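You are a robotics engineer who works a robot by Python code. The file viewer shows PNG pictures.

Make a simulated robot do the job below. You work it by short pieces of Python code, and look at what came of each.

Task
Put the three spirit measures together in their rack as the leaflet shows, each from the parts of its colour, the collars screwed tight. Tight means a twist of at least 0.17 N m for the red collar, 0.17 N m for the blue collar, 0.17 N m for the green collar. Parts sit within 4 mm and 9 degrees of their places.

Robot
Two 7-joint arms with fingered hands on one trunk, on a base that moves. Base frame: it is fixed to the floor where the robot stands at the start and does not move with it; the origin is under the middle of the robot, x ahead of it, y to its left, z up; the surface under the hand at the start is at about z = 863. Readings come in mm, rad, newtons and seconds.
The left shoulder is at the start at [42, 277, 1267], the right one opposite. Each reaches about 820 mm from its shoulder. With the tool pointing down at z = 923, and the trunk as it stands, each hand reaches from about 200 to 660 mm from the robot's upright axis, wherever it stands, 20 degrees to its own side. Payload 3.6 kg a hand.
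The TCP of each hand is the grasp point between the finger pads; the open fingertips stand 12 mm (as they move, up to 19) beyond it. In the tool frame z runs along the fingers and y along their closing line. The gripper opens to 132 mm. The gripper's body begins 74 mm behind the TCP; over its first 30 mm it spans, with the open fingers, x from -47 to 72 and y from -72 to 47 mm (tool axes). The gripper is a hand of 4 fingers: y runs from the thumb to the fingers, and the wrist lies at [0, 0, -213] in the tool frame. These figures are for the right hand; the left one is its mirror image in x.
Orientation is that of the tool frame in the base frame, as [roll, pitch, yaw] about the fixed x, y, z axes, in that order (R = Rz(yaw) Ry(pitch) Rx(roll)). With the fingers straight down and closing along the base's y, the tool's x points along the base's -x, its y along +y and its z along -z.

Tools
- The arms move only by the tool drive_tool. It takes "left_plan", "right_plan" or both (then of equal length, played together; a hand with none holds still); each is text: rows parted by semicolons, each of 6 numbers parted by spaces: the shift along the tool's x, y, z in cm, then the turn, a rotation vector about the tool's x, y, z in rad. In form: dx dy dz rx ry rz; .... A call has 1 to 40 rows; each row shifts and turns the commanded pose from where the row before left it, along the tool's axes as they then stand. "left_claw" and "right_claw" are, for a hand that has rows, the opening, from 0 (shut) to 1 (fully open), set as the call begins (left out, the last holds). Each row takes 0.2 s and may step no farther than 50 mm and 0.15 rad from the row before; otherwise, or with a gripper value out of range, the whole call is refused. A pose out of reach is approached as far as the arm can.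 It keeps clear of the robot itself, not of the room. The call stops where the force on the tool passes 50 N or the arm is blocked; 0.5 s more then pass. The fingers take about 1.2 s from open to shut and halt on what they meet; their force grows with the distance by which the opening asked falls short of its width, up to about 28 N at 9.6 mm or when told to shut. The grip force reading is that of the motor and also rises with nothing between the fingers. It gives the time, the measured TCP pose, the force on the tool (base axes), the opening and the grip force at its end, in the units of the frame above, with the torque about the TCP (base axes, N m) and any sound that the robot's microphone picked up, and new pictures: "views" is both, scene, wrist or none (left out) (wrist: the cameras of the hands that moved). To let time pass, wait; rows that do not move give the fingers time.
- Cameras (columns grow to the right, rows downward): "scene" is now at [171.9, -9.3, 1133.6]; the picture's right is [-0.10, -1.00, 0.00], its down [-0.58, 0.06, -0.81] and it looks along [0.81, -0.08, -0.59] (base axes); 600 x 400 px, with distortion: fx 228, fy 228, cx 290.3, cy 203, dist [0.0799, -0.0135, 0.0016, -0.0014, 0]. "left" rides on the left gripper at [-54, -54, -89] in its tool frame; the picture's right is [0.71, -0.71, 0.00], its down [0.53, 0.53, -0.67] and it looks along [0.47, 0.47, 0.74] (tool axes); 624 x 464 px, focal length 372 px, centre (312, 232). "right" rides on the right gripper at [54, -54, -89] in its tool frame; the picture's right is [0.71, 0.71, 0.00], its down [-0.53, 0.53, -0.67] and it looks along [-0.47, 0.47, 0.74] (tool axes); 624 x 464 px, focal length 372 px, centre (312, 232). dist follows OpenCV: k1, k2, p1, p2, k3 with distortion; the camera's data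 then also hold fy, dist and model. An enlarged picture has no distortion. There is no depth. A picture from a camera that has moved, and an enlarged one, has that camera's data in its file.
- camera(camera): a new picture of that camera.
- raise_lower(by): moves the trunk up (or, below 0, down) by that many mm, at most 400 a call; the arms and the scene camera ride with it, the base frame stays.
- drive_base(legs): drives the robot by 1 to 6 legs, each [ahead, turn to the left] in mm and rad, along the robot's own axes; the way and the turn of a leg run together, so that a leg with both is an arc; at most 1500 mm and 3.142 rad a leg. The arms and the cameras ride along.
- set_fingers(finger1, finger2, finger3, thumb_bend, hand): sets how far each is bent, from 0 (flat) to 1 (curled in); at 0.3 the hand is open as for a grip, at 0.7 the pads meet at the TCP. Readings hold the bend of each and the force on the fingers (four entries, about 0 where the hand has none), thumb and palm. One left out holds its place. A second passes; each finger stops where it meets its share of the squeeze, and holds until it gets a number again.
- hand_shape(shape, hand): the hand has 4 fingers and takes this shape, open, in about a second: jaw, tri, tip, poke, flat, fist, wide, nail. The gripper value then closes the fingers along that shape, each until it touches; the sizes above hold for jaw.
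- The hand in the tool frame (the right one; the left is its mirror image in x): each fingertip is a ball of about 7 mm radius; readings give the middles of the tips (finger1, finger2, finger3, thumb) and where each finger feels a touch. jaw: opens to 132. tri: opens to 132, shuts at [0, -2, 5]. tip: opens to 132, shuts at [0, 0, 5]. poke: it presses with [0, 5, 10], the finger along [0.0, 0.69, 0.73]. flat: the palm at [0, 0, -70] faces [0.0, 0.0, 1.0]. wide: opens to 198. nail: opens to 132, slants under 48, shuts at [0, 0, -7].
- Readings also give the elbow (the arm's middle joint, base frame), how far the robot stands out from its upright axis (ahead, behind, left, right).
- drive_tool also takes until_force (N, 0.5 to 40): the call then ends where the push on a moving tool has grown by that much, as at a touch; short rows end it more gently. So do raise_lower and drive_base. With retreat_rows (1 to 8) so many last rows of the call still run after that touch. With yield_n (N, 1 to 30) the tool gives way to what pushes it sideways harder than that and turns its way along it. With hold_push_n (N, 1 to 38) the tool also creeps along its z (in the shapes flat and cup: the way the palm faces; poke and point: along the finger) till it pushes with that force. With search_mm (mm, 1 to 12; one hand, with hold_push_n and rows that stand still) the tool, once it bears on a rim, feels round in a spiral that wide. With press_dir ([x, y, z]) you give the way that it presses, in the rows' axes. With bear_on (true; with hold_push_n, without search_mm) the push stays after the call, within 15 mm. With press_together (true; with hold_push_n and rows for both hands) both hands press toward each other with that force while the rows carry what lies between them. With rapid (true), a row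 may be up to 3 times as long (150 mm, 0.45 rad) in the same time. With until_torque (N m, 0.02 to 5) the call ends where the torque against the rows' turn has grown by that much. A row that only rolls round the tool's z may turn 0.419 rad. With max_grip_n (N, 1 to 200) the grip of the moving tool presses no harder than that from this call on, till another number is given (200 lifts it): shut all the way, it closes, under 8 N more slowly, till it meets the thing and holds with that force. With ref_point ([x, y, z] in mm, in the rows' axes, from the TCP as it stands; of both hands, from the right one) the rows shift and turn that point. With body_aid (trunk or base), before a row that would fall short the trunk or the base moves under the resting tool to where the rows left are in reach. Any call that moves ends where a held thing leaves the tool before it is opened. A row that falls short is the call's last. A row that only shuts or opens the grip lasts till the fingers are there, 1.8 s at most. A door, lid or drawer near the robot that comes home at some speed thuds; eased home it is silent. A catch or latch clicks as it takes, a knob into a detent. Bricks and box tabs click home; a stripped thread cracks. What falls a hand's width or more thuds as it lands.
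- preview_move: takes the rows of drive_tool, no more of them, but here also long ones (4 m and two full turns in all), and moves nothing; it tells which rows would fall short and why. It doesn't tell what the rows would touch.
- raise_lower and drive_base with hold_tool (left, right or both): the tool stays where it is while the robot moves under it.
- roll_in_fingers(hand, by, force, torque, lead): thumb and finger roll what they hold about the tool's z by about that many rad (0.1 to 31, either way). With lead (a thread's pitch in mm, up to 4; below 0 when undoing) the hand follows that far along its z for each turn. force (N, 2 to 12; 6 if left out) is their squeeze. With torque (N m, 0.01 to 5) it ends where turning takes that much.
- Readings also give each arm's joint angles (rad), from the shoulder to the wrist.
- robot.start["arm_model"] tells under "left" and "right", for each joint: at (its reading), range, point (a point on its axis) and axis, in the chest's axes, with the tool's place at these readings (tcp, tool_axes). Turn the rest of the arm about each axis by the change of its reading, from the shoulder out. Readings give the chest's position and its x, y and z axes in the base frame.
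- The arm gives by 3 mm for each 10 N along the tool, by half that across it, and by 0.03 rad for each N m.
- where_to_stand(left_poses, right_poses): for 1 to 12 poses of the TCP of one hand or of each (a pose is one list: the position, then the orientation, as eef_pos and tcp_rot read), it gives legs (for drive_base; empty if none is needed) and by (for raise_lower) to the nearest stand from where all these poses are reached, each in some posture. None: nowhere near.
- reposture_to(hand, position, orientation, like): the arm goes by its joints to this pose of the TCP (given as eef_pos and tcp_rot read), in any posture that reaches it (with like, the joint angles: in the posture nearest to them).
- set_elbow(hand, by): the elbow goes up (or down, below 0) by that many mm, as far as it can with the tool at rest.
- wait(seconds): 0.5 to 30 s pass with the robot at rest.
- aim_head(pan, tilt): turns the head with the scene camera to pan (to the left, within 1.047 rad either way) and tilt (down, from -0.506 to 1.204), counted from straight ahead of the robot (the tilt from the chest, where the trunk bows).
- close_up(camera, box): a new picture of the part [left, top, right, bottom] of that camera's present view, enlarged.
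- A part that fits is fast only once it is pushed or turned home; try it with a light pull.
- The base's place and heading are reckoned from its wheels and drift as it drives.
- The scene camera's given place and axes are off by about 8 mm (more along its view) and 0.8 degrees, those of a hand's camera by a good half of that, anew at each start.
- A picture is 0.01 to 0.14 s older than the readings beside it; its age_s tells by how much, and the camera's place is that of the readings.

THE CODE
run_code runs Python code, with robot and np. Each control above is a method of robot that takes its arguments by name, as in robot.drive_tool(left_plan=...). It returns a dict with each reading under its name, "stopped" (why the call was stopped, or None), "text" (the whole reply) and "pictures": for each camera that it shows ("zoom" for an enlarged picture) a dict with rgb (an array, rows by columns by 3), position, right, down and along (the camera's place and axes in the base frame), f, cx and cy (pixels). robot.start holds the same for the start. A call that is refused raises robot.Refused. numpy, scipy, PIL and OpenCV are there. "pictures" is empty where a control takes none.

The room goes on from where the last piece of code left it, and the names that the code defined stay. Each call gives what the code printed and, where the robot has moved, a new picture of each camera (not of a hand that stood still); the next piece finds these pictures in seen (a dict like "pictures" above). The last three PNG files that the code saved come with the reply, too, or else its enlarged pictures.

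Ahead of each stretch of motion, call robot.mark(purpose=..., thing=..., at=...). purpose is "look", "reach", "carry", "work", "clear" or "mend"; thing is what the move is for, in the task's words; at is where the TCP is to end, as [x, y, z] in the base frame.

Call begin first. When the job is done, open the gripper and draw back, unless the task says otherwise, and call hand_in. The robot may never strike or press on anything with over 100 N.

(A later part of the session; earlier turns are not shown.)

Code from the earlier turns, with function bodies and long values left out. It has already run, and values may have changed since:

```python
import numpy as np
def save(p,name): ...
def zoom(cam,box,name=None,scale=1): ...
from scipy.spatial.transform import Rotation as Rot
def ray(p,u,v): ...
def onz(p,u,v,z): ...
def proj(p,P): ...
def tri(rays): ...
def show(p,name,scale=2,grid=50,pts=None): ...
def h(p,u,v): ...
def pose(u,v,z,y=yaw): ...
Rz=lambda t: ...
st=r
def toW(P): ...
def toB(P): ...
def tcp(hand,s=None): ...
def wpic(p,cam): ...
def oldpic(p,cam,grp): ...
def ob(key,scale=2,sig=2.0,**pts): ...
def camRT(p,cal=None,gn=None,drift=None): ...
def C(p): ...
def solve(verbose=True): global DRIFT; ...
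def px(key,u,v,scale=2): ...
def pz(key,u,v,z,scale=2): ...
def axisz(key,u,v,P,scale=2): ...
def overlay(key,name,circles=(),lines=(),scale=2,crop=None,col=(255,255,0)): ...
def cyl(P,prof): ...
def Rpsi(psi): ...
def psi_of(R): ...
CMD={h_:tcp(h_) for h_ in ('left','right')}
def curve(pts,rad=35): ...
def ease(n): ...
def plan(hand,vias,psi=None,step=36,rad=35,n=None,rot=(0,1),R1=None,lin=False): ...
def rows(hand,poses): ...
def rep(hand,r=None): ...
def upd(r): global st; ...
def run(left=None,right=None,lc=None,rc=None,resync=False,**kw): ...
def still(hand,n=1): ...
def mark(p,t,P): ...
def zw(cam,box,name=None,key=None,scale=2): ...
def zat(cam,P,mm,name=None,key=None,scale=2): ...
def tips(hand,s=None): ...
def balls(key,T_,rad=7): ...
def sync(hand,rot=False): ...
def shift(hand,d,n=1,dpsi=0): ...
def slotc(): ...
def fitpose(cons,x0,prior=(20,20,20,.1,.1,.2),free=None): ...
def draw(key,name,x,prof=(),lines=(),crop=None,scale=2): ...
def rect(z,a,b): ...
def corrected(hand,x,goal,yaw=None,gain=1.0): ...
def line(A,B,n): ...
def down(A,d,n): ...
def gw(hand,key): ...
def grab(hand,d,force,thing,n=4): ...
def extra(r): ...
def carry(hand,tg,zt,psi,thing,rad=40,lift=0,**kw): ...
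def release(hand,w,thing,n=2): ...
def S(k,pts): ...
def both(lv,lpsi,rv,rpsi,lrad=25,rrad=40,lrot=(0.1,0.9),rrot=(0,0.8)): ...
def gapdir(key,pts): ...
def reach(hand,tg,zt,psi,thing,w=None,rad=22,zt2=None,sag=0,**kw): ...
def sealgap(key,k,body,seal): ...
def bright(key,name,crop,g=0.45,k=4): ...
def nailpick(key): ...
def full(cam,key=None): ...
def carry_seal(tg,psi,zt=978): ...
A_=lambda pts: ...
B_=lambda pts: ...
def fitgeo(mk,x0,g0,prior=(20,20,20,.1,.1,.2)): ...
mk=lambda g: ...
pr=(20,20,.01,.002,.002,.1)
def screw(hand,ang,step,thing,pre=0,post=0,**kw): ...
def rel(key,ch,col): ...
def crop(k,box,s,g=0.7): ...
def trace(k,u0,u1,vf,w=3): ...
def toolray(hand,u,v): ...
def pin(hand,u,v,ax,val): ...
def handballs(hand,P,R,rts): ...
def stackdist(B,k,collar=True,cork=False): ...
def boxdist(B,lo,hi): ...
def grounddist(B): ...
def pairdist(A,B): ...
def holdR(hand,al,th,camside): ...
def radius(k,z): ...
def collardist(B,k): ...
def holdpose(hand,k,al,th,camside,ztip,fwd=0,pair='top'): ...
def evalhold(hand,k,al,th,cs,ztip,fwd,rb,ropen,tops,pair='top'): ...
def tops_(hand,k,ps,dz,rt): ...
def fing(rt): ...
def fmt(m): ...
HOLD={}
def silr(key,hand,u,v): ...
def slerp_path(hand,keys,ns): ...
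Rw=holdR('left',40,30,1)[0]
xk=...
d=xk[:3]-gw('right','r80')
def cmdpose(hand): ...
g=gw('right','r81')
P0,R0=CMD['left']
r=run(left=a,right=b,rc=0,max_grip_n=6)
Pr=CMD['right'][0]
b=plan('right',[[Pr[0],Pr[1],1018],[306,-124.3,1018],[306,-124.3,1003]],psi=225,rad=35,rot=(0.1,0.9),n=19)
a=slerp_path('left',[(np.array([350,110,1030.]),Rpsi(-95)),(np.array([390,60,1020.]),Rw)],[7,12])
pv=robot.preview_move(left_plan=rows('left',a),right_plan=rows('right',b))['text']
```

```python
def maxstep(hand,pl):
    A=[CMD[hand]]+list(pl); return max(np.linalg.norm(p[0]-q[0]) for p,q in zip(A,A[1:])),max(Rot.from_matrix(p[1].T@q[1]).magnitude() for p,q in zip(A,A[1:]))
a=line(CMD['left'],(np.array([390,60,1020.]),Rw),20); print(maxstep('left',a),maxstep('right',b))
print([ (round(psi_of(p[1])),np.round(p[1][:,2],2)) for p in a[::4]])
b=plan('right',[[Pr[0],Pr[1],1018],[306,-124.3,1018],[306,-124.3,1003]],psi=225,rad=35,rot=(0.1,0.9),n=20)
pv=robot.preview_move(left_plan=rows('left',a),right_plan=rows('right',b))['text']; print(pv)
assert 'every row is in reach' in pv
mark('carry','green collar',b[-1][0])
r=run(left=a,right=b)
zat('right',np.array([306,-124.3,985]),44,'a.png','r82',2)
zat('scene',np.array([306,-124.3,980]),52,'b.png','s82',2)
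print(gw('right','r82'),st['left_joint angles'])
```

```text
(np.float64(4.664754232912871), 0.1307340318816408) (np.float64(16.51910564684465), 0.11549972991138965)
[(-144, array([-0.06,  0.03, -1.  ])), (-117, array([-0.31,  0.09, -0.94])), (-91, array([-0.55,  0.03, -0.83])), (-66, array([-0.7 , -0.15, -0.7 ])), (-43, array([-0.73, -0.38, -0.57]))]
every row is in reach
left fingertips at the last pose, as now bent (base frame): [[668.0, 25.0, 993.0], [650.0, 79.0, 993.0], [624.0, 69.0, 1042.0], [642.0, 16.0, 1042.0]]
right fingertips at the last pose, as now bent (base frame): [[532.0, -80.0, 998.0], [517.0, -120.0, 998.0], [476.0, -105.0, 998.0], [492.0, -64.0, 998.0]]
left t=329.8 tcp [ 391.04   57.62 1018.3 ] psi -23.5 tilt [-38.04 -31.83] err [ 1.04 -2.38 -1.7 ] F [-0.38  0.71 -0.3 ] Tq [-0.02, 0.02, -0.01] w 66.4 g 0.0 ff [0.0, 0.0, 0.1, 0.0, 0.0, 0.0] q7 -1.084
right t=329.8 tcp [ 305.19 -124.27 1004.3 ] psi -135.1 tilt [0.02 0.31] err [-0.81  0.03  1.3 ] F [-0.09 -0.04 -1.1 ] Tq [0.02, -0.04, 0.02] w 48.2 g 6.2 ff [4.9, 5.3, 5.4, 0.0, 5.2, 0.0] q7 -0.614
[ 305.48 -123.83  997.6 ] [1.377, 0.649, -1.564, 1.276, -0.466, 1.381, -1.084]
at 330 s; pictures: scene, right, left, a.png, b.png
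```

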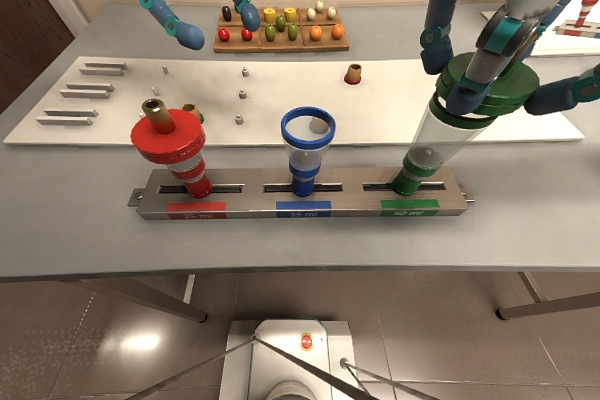

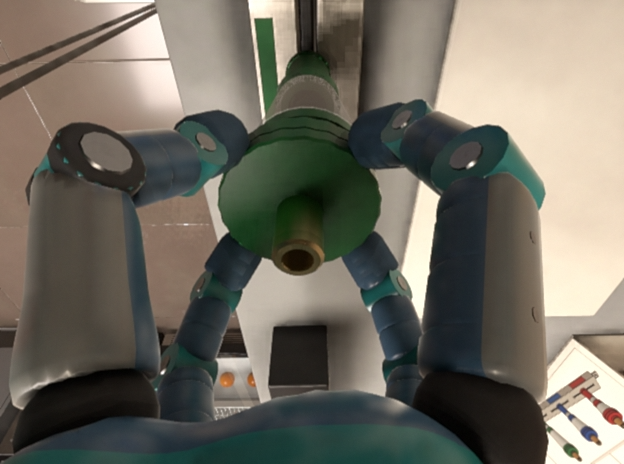

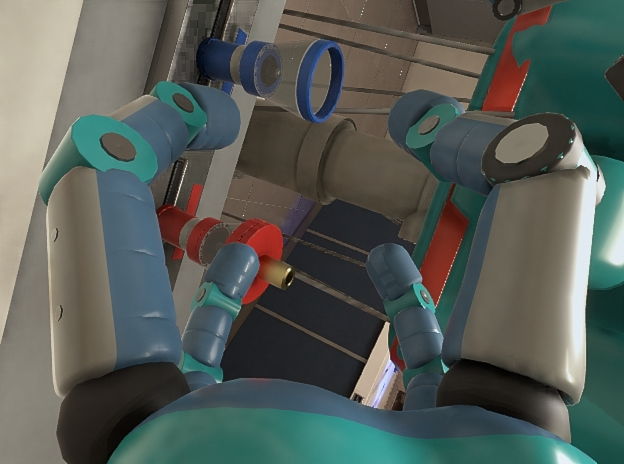

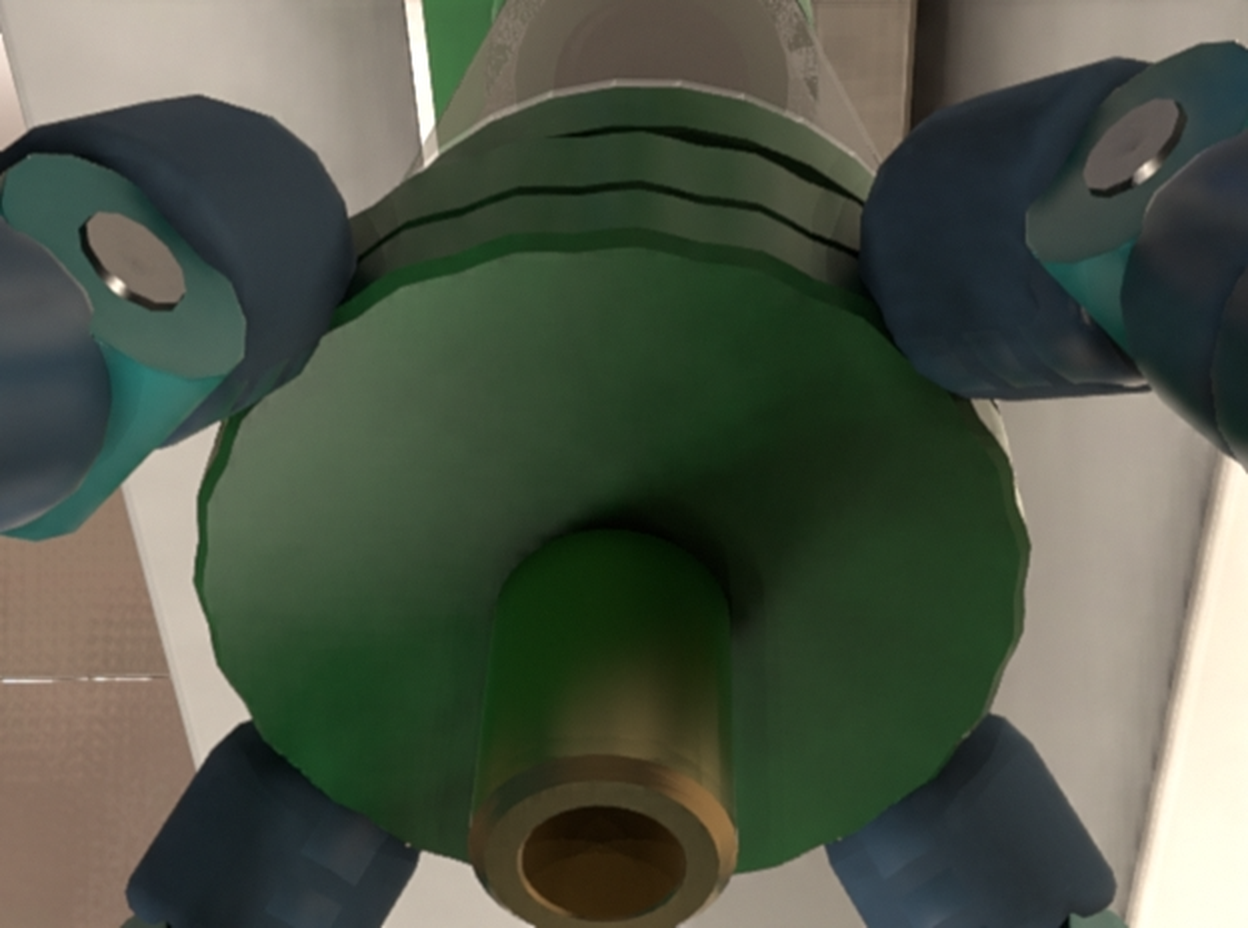

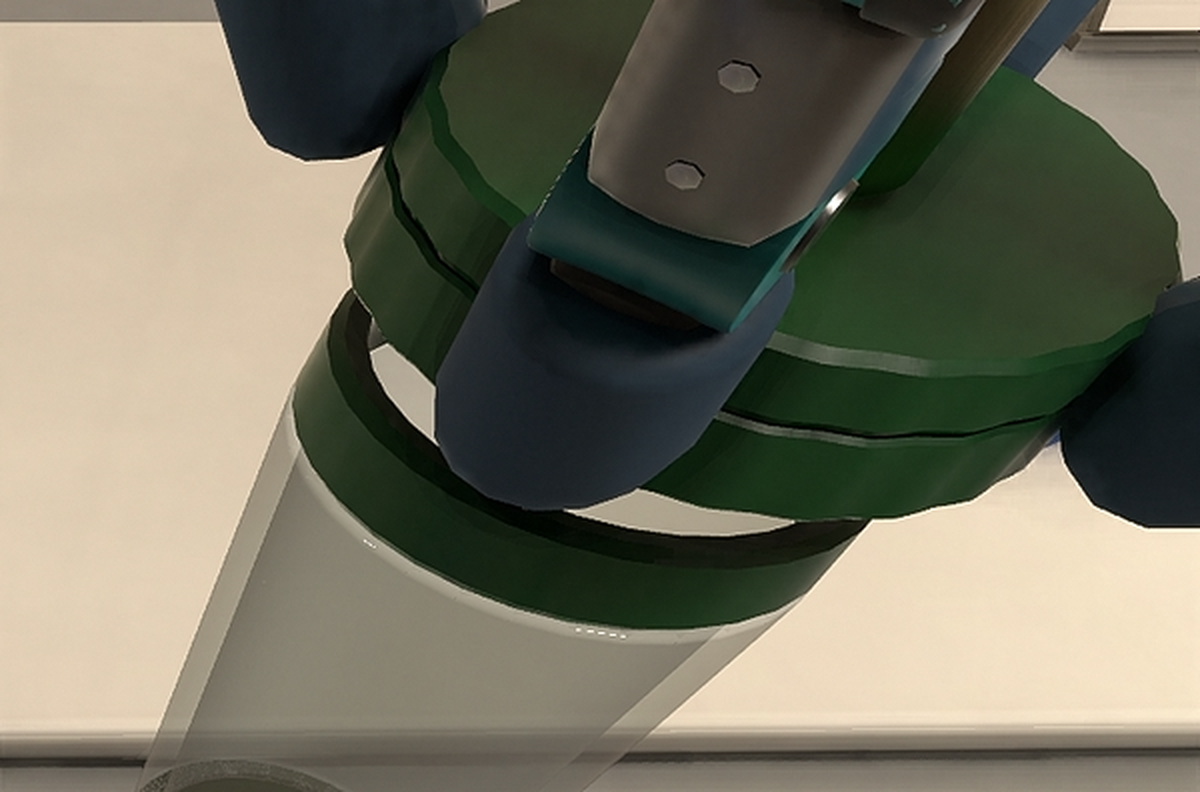

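```python
k1=fitpose([('r82','c',(12,26.2),[(194,578),(1031,545),(630,229),(400,272),(800,272)]),('r82','c',(0,26.2),[(630,131),(500,143),(750,150)]),('r82','c',(34.5,6.2),[(605,782),(487,860),(721,862)])],[305.5,-124,989,0,0,0],prior=(20,20,2,.05,.05,.1))
t1=fitpose([('r82','c',(-7.3,22.4),[(655,86),(520,108),(790,116),(440,155),(860,165)]),('r82','c',(-1,22.4),[(640,127),(760,144),(850,188)])],[306,-124.3,979.6,0,0,0],prior=pr)
k2=fitpose([('s82','c',(12,26.2),[(430,90),(470,190),(830,365),(950,375),(1080,355),(1178,240),(1090,120)]),('s82','c',(0,26.2),[(345,245),(390,345),(700,505),(850,520),(980,492)])],[305.5,-124,989,0,0,0],prior=pr)
t2=fitpose([('s82','c',(-7.3,22.4),[(293,410),(340,495),(450,575),(580,620),(690,629),(790,603)]),('s82','c',(-1,22.4),[(330,340),(380,435),(500,520),(650,565),(760,565),(850,535)])],[306,-124.3,979.6,0,0,0],prior=pr)
print(t1[:3]-k1[:3],t2[:3]-k2[:3])
```

```text
pose [ 305.58 -123.03  990.5 ] deg [ 0.5  -0.2   0.55] res mm [ 0.08  0.1   0.01 -0.09 -0.31  0.    0.03  0.16  0.16  0.21  0.23]
pose [ 307.53 -124.34  979.6 ] deg [ 0.01  0.   -0.55] res mm [-0.1   0.06  0.07  0.11 -0.07 -0.18 -0.02  0.19]
pose [ 304.   -123.85  989.  ] deg [-0.12 -0.07  0.4 ] res mm [-0.14  0.01  0.3   0.11 -0.31 -0.    0.46  0.2   0.07  0.06  0.06 -0.03]
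pose [ 307.77 -125.24  979.6 ] deg [ 0.04 -0.01  0.09] res mm [ 0.3  -0.32 -0.24 -0.08  0.03  0.17  0.23 -0.2   0.14  0.25  0.04  0.02]
[  1.95  -1.31 -10.9 ] [ 3.77 -1.39 -9.4 ]
at 330 s; pictures: none, as the robot has not moved
```

```python
A=shift('right',[2.0,0.5,-3.5])[0]
pl_=[A]+down(A,12,4)
mark('carry','green collar',pl_[-1][0])
r=run(right=pl_,until_force=3)
zat('right',np.array([306,-124.3,975]),44,'a.png','r83',1.5)
zat('scene',np.array([306,-124.3,970]),58,'b.png','s83',2)
print(gw('right','r83'))
```

```text
right t=331.3 tcp [ 307.27 -124.13  994.1 ] psi -135.1 tilt [0.1  0.23] err [-0.73 -0.33  6.6 ] F [-0.54  0.01  2.2 ] Tq [-0.03, -0.01, 0.04] w 48.6 g 6.0 ff [4.5, 4.9, 5.4, 0.1, 5.2, 0.0] q7 -0.62
STOPPED: stopped in row 5 (right hand): the force on the tool changed by as much as was asked; the commanded pose now lies on the row's line, as far along as the tool got
[ 308.02 -122.09  988.21]
at 331 s; pictures: scene, right, a.png, b.png
```

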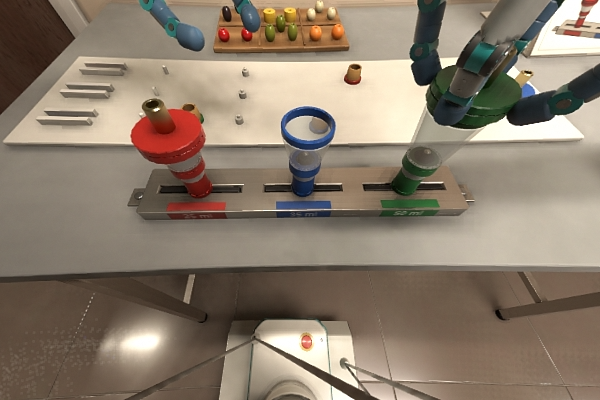

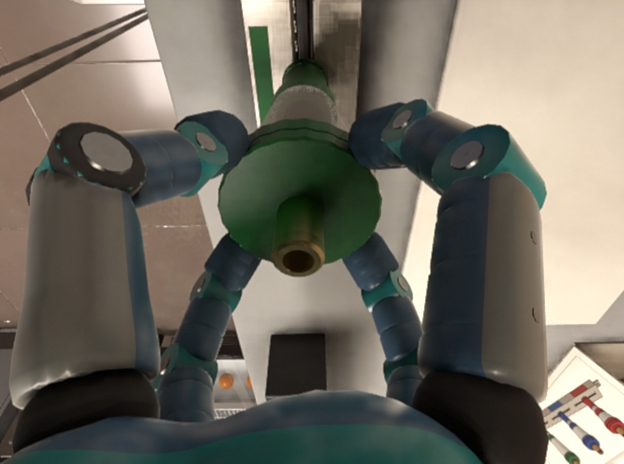

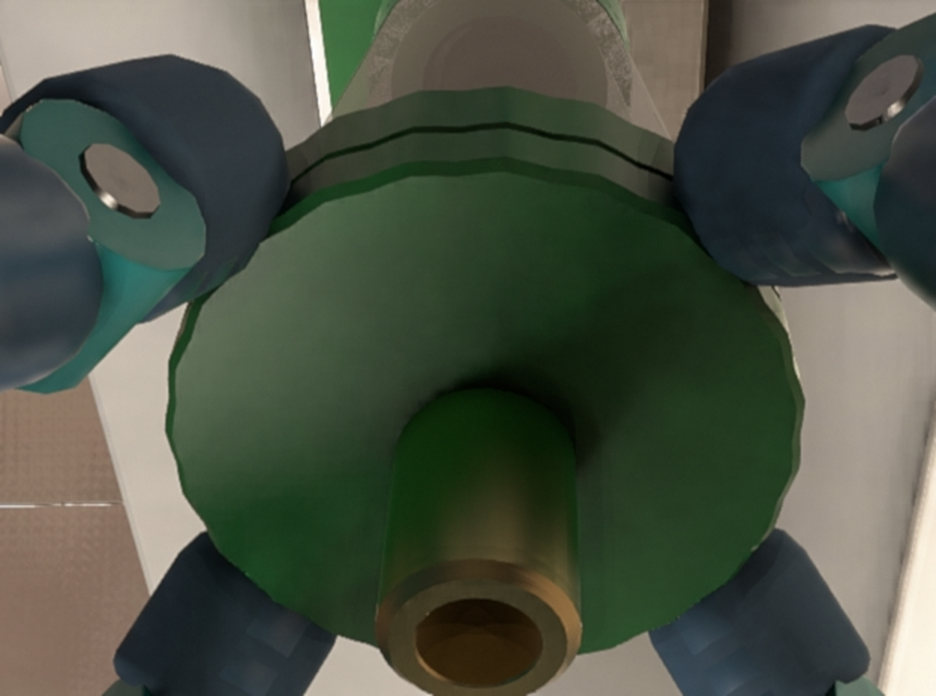

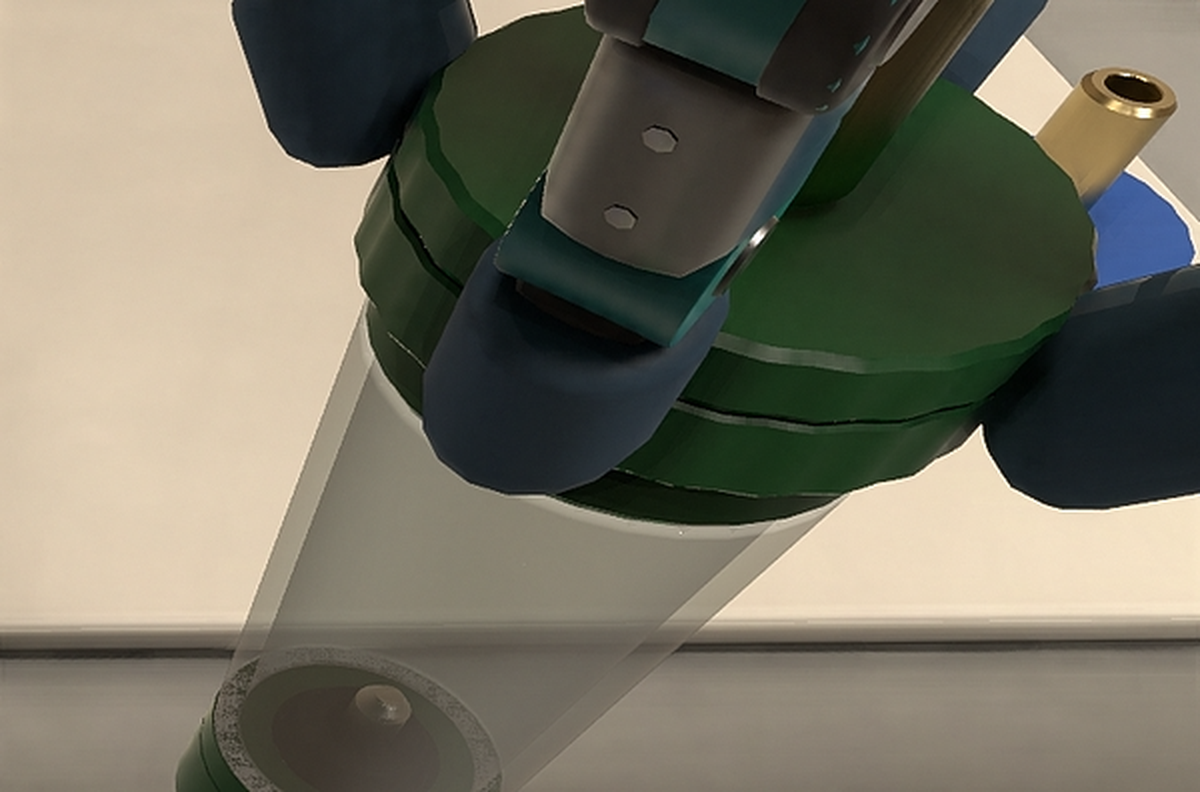

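```python
t2=fitpose([('s83','c',(-7.3,22.4),[(367,320),(385,378),(600,513),(700,525),(790,517),(840,497)])],[306,-124.3,981,0,0,0],prior=pr)
k2=fitpose([('s83','c',(12,26.2),[(415,120),(450,205),(770,362),(870,373),(1000,355),(1097,250),(1030,135),(500,30)]),('s83','c',(0,26.2),[(355,245),(390,332),(660,481),(780,497),(910,475)])],[305.5,-124,980,0,0,0],prior=pr)
k2=fitpose([('s83','c',(12,26.2),[(415,120),(450,205),(770,362),(870,373),(1000,355),(1097,250),(1030,135),(500,30)]),('s83','c',(0,26.2),[(355,245),(390,332),(660,481),(780,497),(910,475)])],[t2[0],t2[1],980,0,0,0],prior=(.1,.1,5,.03,.03,.1))
```

```text
pose [ 306.07 -121.98  981.  ] deg [-0.01 -0.   -0.13] res mm [-0.14  0.08  0.2  -0.12 -0.1   0.01]
pose [ 306.18 -122.09  980.  ] deg [-0.43 -0.04 -0.56] res mm [ 0.7   0.65  0.15  0.14 -0.09  0.55  1.12  0.12  0.13 -0.1  -0.11  0.04  0.11]
pose [ 306.04 -122.    980.4 ] deg [-1.71 -0.51 -1.41] res mm [ 0.39  0.1  -0.06  0.12  0.11  0.02  0.08 -0.07  0.06 -0.38 -0.23  0.1   0.26]
at 331 s; pictures: none, as the robot has not moved
```

```python
A=shift('right',[0,-1.3,0])[0]
pl_=[A,A]+[(A[0],Rz(-0.25*(i+1))@A[1]) for i in range(14)]
mark('work','green collar',A[0])
r=run(right=pl_,hold_push_n=4,until_torque=0.16,max_grip_n=5,resync=True)
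zat('scene',np.array([306,-124.3,960]),70,'b.png','s84',2)
print(r['text'][-380:])
```

```text
right t=335.0 tcp [ 308.51 -124.3   993.4 ] psi 24.4 tilt [-0.3  -0.04] err [ 1.24  1.13 -0.7 ] F [-0.15 -0.16  2.5 ] Tq [-0.03, 0.01, 0.05] w 49.6 g 5.2 ff [4.0, 3.9, 4.8, 0.0, 5.2, 0.0] q7 2.834
lbow: [410.9, -368.6, 1178.1]
right joints allow a turn about the tool's z of: [0.175, -5.76]
trunk travel left (down, up): [-521.0, 155.0]
robot x, y, heading: [263.6, 131.4, -0.362]
stands out: [588.0, 260.0, 447.0, 472.0]
chest position: [266.1, 129.7, 1242.4]
chest axes: [[0.9344, -0.3561, -0.0081], [0.3561, 0.9344, 0.0], [0.0075, -0.0029, 1.0]]
head pan, tilt: [0.0, 0.998]
at 335 s; pictures: scene, right, b.png
```

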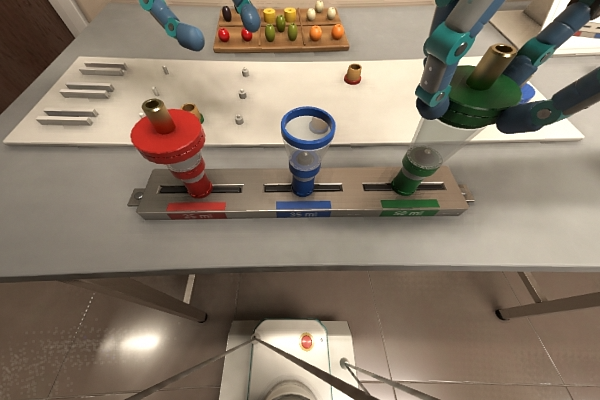

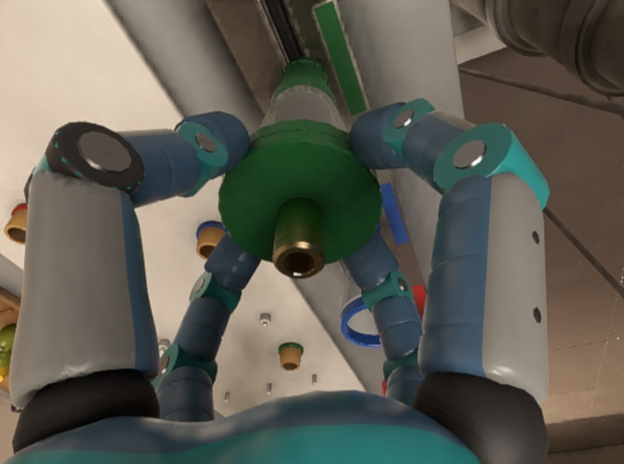

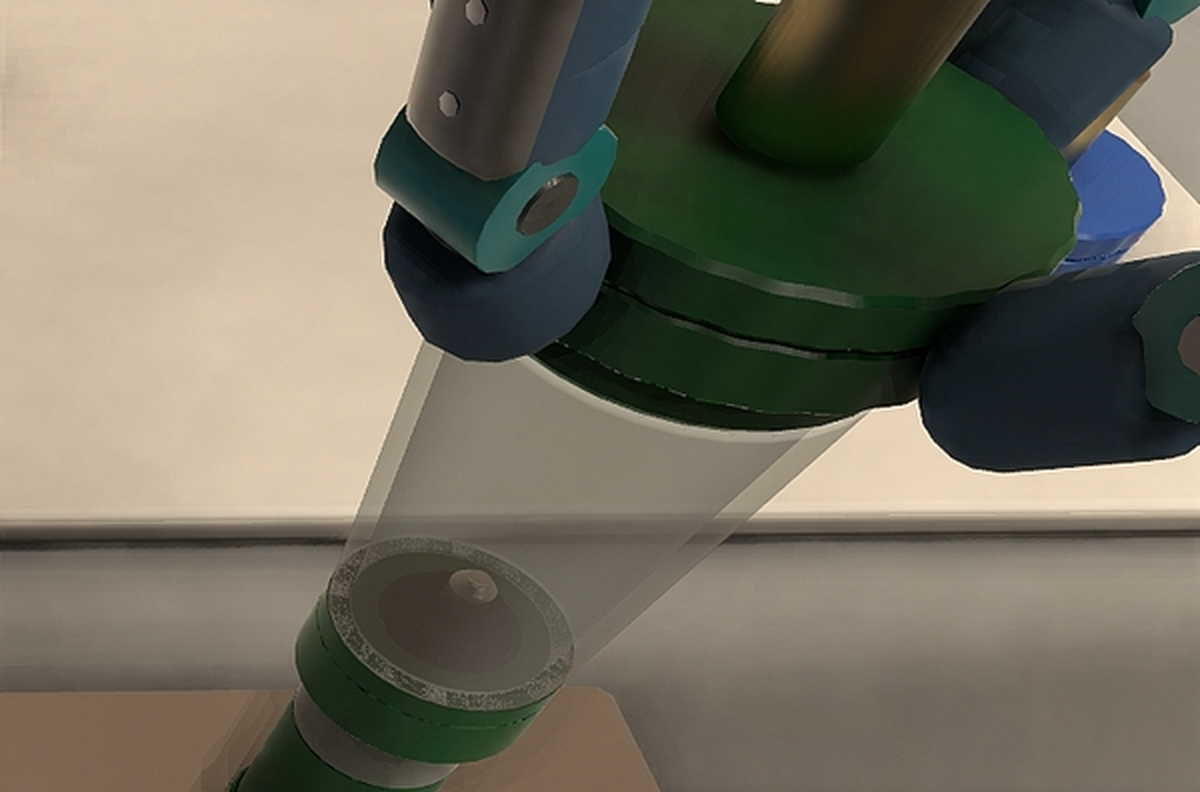

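```python
def stroke(hand,back,fwd,thing,xyz,step=0.28,push=3):
    r=screw(hand,-back,0.4,thing,pre=2,**{hand+'_claw':60/132})
    A=shift(hand,np.array(xyz)-cmdpose(hand))[0]
    r=run(**{hand:[A]*3,('lc' if hand=='left' else 'rc'):0},max_grip_n=5,resync=True)
    return screw(hand,fwd,step,thing,hold_push_n=push,until_torque=0.2)
r=stroke('right',5.6,5.6,'green collar',[307.3,-124.6,992.5])
zat('scene',np.array([306,-124.3,960]),70,'b.png','s85',2)
```

```text
right t=339.4 tcp [ 308.23 -123.55  993.  ] psi -14.7 tilt [-0.44 -0.1 ] err [0. 0. 0.] F [-0.29 -0.64  0.9 ] Tq [-0.01, 0.01, 0.02] w 60.2 g 0.0 ff [0.1, 0.0, 0.0, 0.1, 0.0, 0.0] q7 -2.721
dq7 -5.555 dP [-0.28  0.75 -0.4 ] []
right t=340.7 tcp [ 309.   -125.29  992.3 ] psi -14.7 tilt [-0.47 -0.21] err [ 0.34 -1.32 -1.43] F [ 0.08 -0.5  -0.6 ] Tq [0.02, 0.0, 0.0] w 48.2 g 5.5 ff [3.9, 4.9, 3.5, 0.0, 4.6, 0.1] q7 -2.724
right t=345.2 tcp [ 308.13 -124.12  990.3 ] psi 24.3 tilt [-0.56 -0.15] err [0. 0. 0.] F [-0.47 -0.18  2.2 ] Tq [0.01, 0.02, 0.02] w 48.2 g 5.5 ff [4.2, 5.2, 3.5, 0.1, 5.3, 0.0] q7 2.793
dq7 5.517 dP [-0.87  1.17 -2.  ] []
at 345 s; pictures: scene, b.png
```

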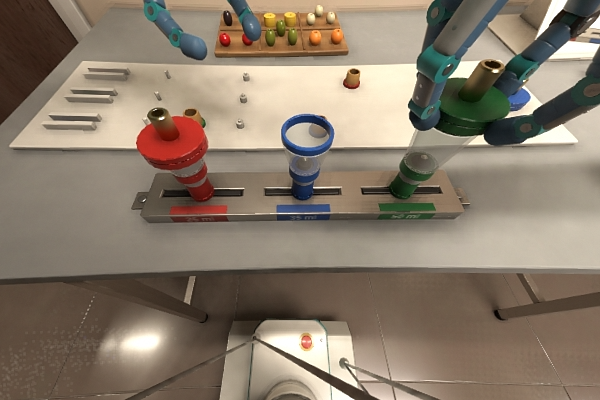

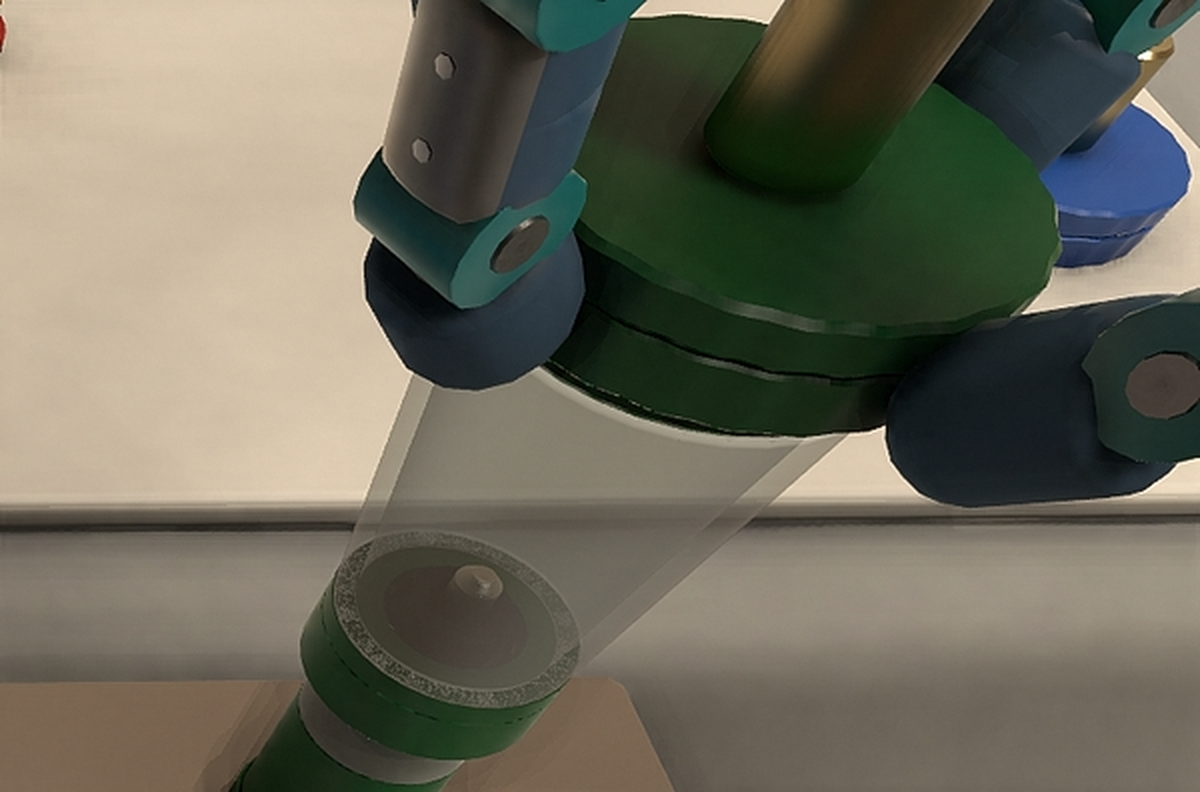

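```python
r=stroke('right',5.6,5.6,'green collar',[307.3,-124.4,990.3])
zat('scene',np.array([306,-124.3,960]),70,'a.png','s86',1.5)
psi=psi_of(tcp('right')[1]); r=stroke('right',3.5+np.radians(50-psi),3.5,'green collar',[307.3,-124.4,988.2],step=0.22)
zat('scene',np.array([306,-124.3,960]),70,'b.png','s87',1.5)
```

```text
right t=349.5 tcp [ 308.37 -124.78  991.1 ] psi -14.5 tilt [-0.41 -0.46] err [0. 0. 0.] F [ 0.54 -0.86  0.3 ] Tq [-0.01, 0.02, -0.04] w 59.5 g 0.1 ff [0.0, 0.1, 0.1, 0.1, 0.1, 0.1] q7 -2.724
dq7 -5.517 dP [ 0.25 -0.65  0.8 ] []
right t=350.6 tcp [ 308.03 -124.16  990.8 ] psi -14.7 tilt [-0.38 -0.53] err [ 1.07  0.53 -1.23] F [ 0.27 -0.43  0.2 ] Tq [0.0, 0.0, -0.03] w 47.8 g 4.6 ff [4.6, 4.9, 4.5, 0.0, 4.4, 0.0] q7 -2.716
right t=355.1 tcp [ 306.07 -124.05  986.7 ] psi 24.5 tilt [-0.43 -0.16] err [0. 0. 0.] F [ 0.59 -0.42  1.7 ] Tq [-0.01, -0.06, 0.07] w 47.9 g 4.9 ff [4.8, 4.6, 4.8, 0.0, 5.0, 0.0] q7 2.787
dq7 5.503 dP [-1.97  0.11 -4.1 ] []
right t=358.6 tcp [ 306.23 -125.05  987.5 ] psi -109.0 tilt [-0.34 -0.37] err [0. 0. 0.] F [ 0.14 -0.37 -0.5 ] Tq [0.02, -0.01, -0.01] w 58.6 g 0.1 ff [0.0, 0.0, 0.0, 0.0, 0.0, 0.0] q7 -1.08
dq7 -3.867 dP [ 0.17 -1.01  0.8 ] []
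right t=359.6 tcp [ 306.04 -124.27  988.7 ] psi -109.2 tilt [-0.35 -0.37] err [-0.85  1.39  0.08] F [ 1.   -0.37 -0.2 ] Tq [0.01, -0.05, -0.02] w 49.7 g 5.2 ff [4.0, 5.0, 4.2, 0.0, 4.4, 0.0] q7 -1.077
right t=363.2 tcp [ 305.19 -125.13  986.3 ] psi 49.7 tilt [-0.32 -0.33] err [0. 0. 0.] F [ 0.6  -0.74  3.  ] Tq [-0.03, -0.05, 0.05] w 49.7 g 4.8 ff [3.9, 4.7, 4.7, 0.0, 5.0, 0.0] q7 2.363
dq7 3.440 dP [-0.85 -0.86 -2.4 ] []
at 363 s; pictures: scene, right, a.png, b.png
```

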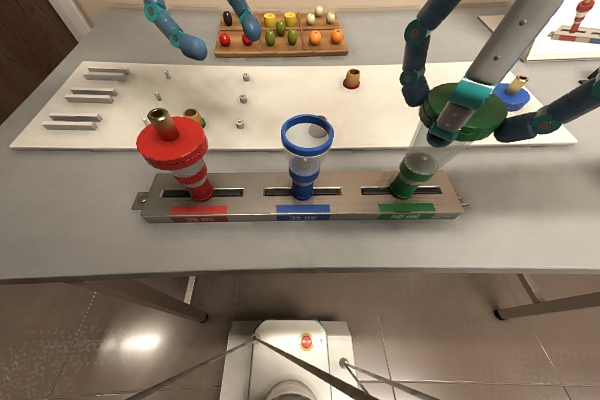

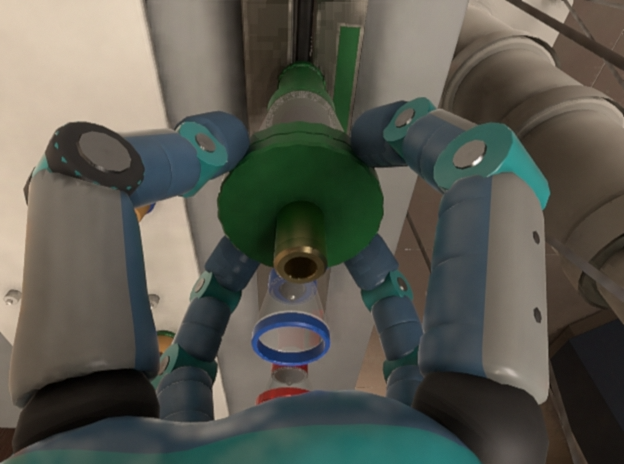

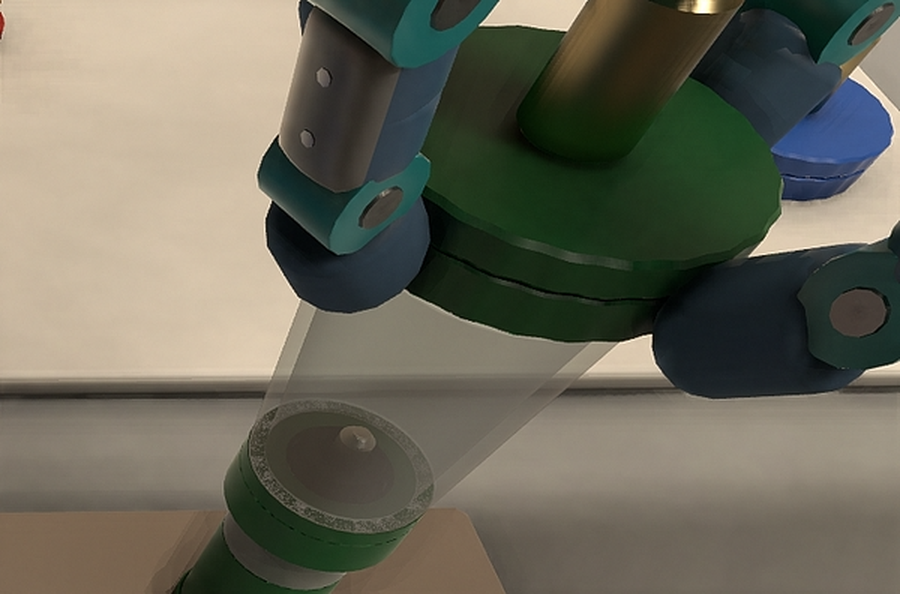

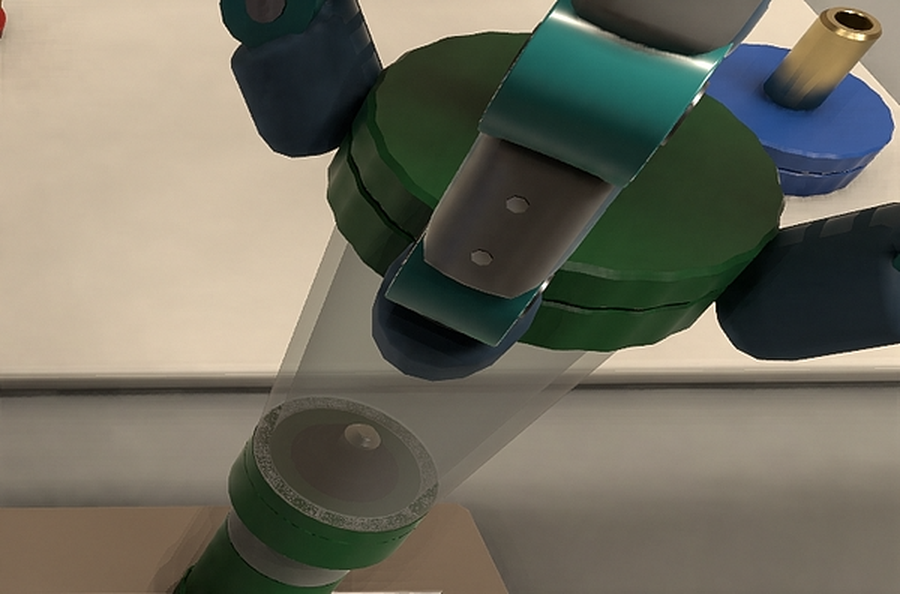

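```python
def depth(key,ring,col,x0,sc=2,rim=None):
    x=fitpose([(key,'c',(z-x0[2],r_),S(sc,p)) for (z,r_),p in ring],list(x0)+[0,0,0],prior=pr)
    k=fitpose([(key,'c',g,S(sc,p)) for g,p in col],[x[0],x[1],x0[2]-5,0,0,0],prior=(.5,.5,5,.02,.02,.1))
    print(key,'collar bottom z %.2f'%k[2])
depth('s85',[((922,15.9),[(420,532),(334,592),(580,645),(490,708),(390,678)]),((911.2,15.9),[(301,640),(350,718),(460,760),(520,740)])],[((12,26.2),[(680,16),(600,245),(730,313),(860,338),(980,325),(1062,235),(1000,120)]),((0,26.2),[(600,390),(700,428),(800,436)])],(306,-124.3,981.3))
depth('s86',[((922,15.9),[(315,400),(249,445),(434,487),(365,533),(290,510)]),((911.2,15.9),[(224,485),(262,542),(343,572),(390,556)])],[((12,26.2),[(500,26),(445,208),(540,255),(635,271),(720,262),(783,190),(735,103)]),((0,26.2),[(440,312),(520,337),(600,342)])],(306,-124.3,981.3),1.5)
depth('s87',[((922,15.9),[(320,398),(253,443),(439,485),(370,530),(295,507)]),((911.2,15.9),[(229,482),(267,540),(348,569),(395,553)])],[((12,26.2),[(490,32),(368,110),(395,180),(560,272),(635,282),(715,272),(784,195),(735,115)]),((0,26.2),[(328,190),(360,255),(540,344),(600,351),(680,328)])],(306,-124.3,981.3),1.5)
```

```text
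pose [ 307.67 -124.28  981.3 ] deg [0.   0.01 0.03] res mm [-0.16  0.05 -0.11 -0.01  0.19  0.17 -0.56  0.06  0.14]
pose [ 307.47 -124.41  977.23] deg [-0.53 -0.94 -0.7 ] res mm [-0.23 -0.44  0.01  0.02 -0.08 -0.26  0.38  0.19  0.43 -0.07]
s85 collar bottom z 977.23
pose [ 307.23 -124.06  981.3 ] deg [-0.    0.    0.64] res mm [-0.04  0.06 -0.05 -0.01  0.21  0.17 -0.47  0.06  0.16]
pose [ 306.93 -124.03  975.25] deg [-1.   -1.37 -1.8 ] res mm [-0.12 -0.4  -0.02 -0.08  0.07 -0.19  0.29  0.51  0.19 -0.12]
s86 collar bottom z 975.25
pose [ 306.92 -124.59  981.3 ] deg [-0.01  0.02  0.98] res mm [-0.15  0.15 -0.01 -0.07  0.15  0.12 -0.41  0.02  0.17]
pose [ 306.46 -124.53  973.88] deg [-1.34 -1.68  0.84] res mm [ 0.09  0.13  0.17  0.17  0.14  0.13  0.28 -0.15  0.23 -0.28 -0.48  0.11  0.01]
s87 collar bottom z 973.88
at 363 s; pictures: none, as the robot has not moved
```

```python
r=stroke('right',np.pi,np.pi-0.02,'green collar',[307.0,-124.4,987.2],step=0.22)
zat('scene',np.array([306,-124.3,960]),70,'b.png','s88',1.5)
```

```text
right t=366.3 tcp [ 306.26 -124.83  983.8 ] psi -129.7 tilt [-0.16 -0.24] err [0. 0. 0.] F [ 0.34 -0.62 -0.5 ] Tq [0.0, 0.01, 0.03] w 60.6 g 0.0 ff [0.0, 0.0, 0.0, 0.0, 0.1, 0.1] q7 -0.723
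dq7 -3.086 dP [ 1.06  0.3  -2.5 ] []
right t=367.4 tcp [ 308.47 -124.74  987.  ] psi -129.8 tilt [-0.16 -0.24] err [ 1.49 -0.15  1.3 ] F [-1.12  0.43  0.7 ] Tq [-0.01, -0.01, 0.0] w 49.8 g 5.5 ff [3.2, 3.8, 3.4, 0.1, 3.3, 0.0] q7 -0.721
right t=371.7 tcp [ 307.42 -123.96  986.  ] psi 51.3 tilt [-0.31 -0.63] err [0. 0. 0.] F [-0.2  -0.61  3.1 ] Tq [-0.03, -0.05, 0.16] w 50.3 g 4.7 ff [3.8, 4.3, 4.2, 0.1, 3.7, 0.0] q7 2.342
dq7 3.063 dP [-1.04  0.78 -1.  ] []
at 372 s; pictures: scene, b.png
```

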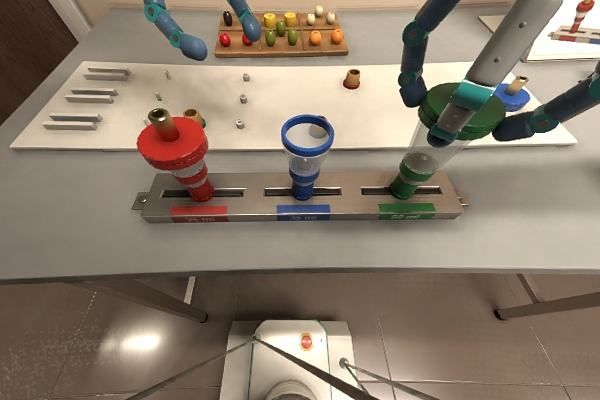

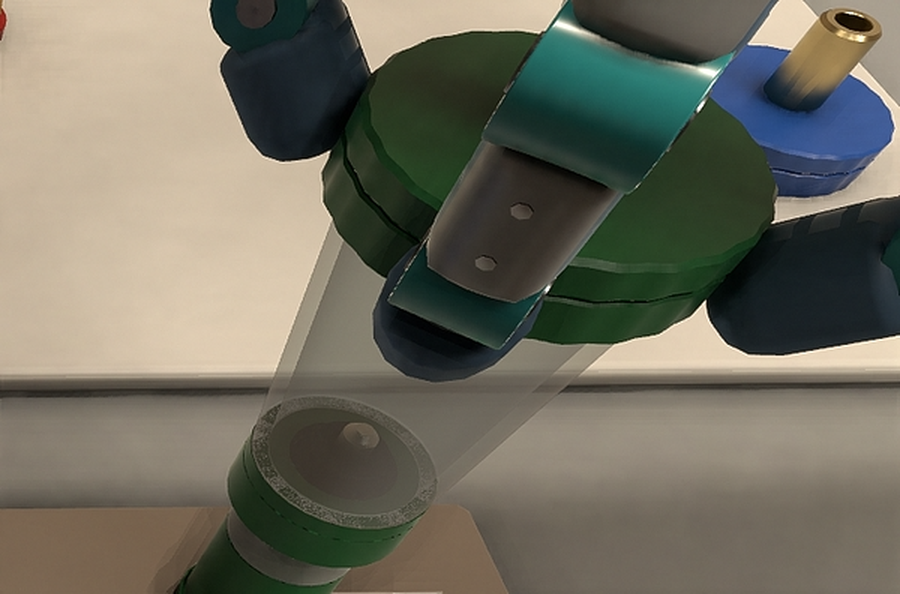

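```python
mark('reach','green chamber',HOLD['G'][0])
r=robot.hand_shape(shape='wide',hand='left'); upd(r); print(r['left_fingertips'],r['left_bend'])
r=robot.set_fingers(finger1=0.47,finger2=0.47,hand='left'); upd(r); print(r['left_fingertips'],r['left_bend'],r['left_shape']); rep('left')
p=full('left','l89'); show(p,'a.png',1.5)
```

```text
[[-102.7, 0.0, -16.4], [0.2, 102.4, -15.4], [104.3, 0.4, -17.0], [0.5, -99.8, -14.0]] [0.0, 0.0, 0.0, 0.02]
[[-88.8, -0.4, -4.7], [0.2, 88.8, -4.4], [103.4, 0.2, -17.8], [0.4, -103.9, -17.1]] [0.13, 0.13, 0.0, 0.02] fingers
left t=374.0 tcp [ 391.22   58.54 1018.2 ] psi -23.8 tilt [-38.13 -31.81] err [ 1.22 -1.46 -1.8 ] F [-0.33 -0.55 -0.1 ] Tq [-0.02, -0.04, -0.03] w 122.9 g 0.0 ff [0.1, 0.0, 0.1, 0.1, 0.1, 0.0] q7 -1.1
at 374 s; pictures: scene, left, a.png
```

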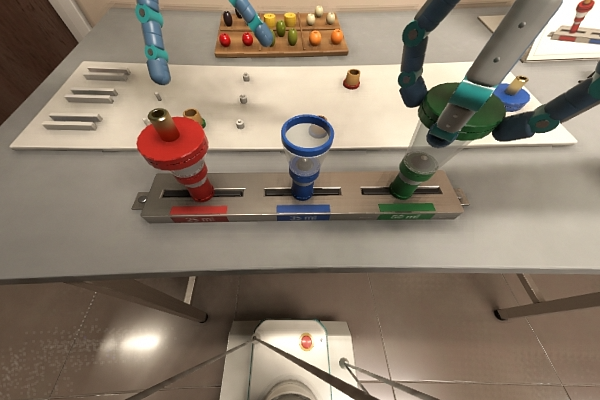

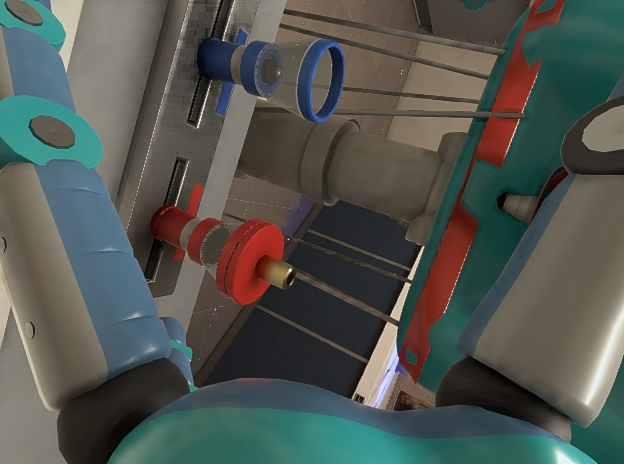

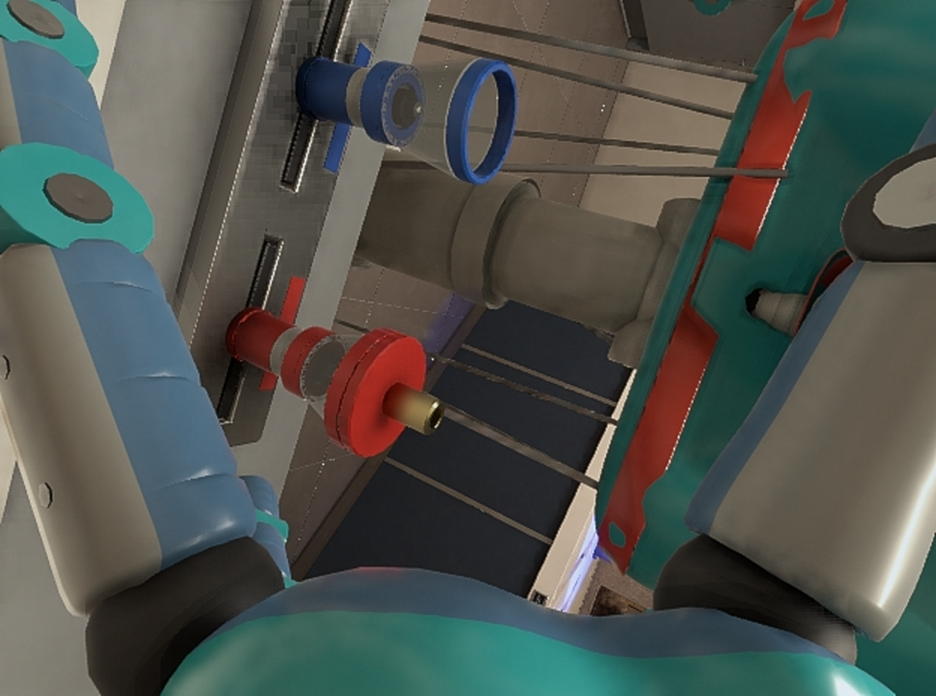

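```python
print(r['text'][:1200])
t=robot.preview_move(left_plan='0 0 0 0 0 0')['text']; print(t)
F=np.array(eval([l for l in t.split('\n') if l.startswith('left fingertips')][0].split(': ')[1])); P,R=tcp('left')
print([R.T@(toW(f)-P) for f in F])
```

```text
time_s: 374.0
left_eef_pos: [650.2, 47.6, 1018.2]
left_tcp_rot: [-2.253, -0.658, 2.365]
left_ft_force: [-0.5, -0.4, -0.1]
left_mean force: [0.01, 0.07, 0.11]
left_wrist_torque: [-0.02, -0.04, -0.03]
left_width: 122.9
left_gripper_force: 0.0
left_shape: fingers
left_bend: [0.13, 0.13, 0.0, 0.02]
left_finger forces: [0.1, 0.0, 0.1, 0.1, 0.1, 0.0]
left_fingertips: [[-88.8, -0.4, -4.7], [0.2, 88.8, -4.4], [103.4, 0.2, -17.8], [0.4, -103.9, -17.1]]
left_joint angles: [1.365, 0.641, -1.569, 1.264, -0.473, 1.379, -1.1]
left_elbow: [709.4, 356.0, 1227.1]
right_eef_pos: [507.2, -93.4, 986.0]
right_tcp_rot: [-3.139, -0.012, -2.608]
right_ft_force: [-0.1, -0.3, 2.8]
right_mean force: [0.25, 0.09, 2.9]
right_wrist_torque: [0.0, 0.0, 0.09]
right_width: 50.4
right_gripper_force: 5.2
right_shape: jaw
right_bend: [0.56, 0.56, 0.56, 0.55]
right_finger forces: [3.9, 4.2, 4.5, 0.0, 4.0, 0.0]
right_fingertips: [[30.8, 0.1, 5.3], [-0.2, 30.1, 5.2], [-31.2, 0.1, 4.6], [0.1, -30.9, 5.4]]
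right_touch: [[26.0, -1.0, 6.2], [-0.3, 25.4, 4.8], [-25.6, 1.2, 4.6], [0.2, -26.1, 4.2]]
right_joint angles: [1.068, 0.686, -1.121, 2.229, -1.852, 1.744, 2.342]
right_elbow: [405.2, -362.4, 1160.0]
trunk travel left (do
every row is in reach
left fingertips at the last pose, as now bent (base frame): [[704.0, 0.0, 967.0], [663.0, 119.0, 967.0], [606.0, 111.0, 1092.0], [654.0, -28.0, 1092.0]]
[array([-88.07,  -0.24,  -5.03]), array([ 1.06, 88.63, -5.18]), array([105.23,  -0.28, -18.58]), array([   1.06, -104.08,  -18.5 ])]
at 374 s; pictures: scene
```

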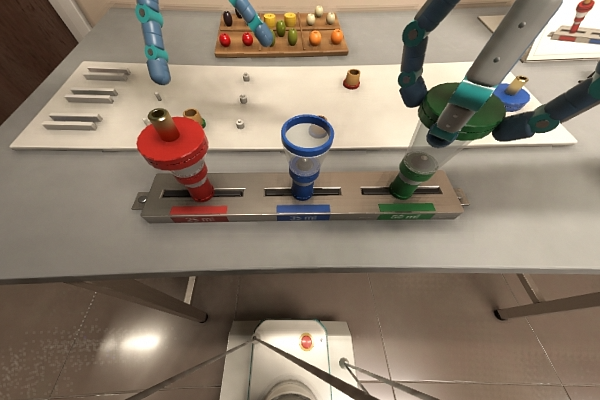

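```python
r=robot.wait(seconds=0.5); upd(r); print(r['time_s'],r['left_fingertips'],r['left_bend'],r['right_wrist_torque'])
```

```text
374.5 [[-84.7, 0.2, -0.3], [0.2, 84.1, -0.1], [103.4, 0.2, -17.8], [0.4, -103.9, -17.1]] [0.18, 0.18, 0.0, 0.02] [0.01, -0.05, 0.06]
at 375 s; pictures: scene
```

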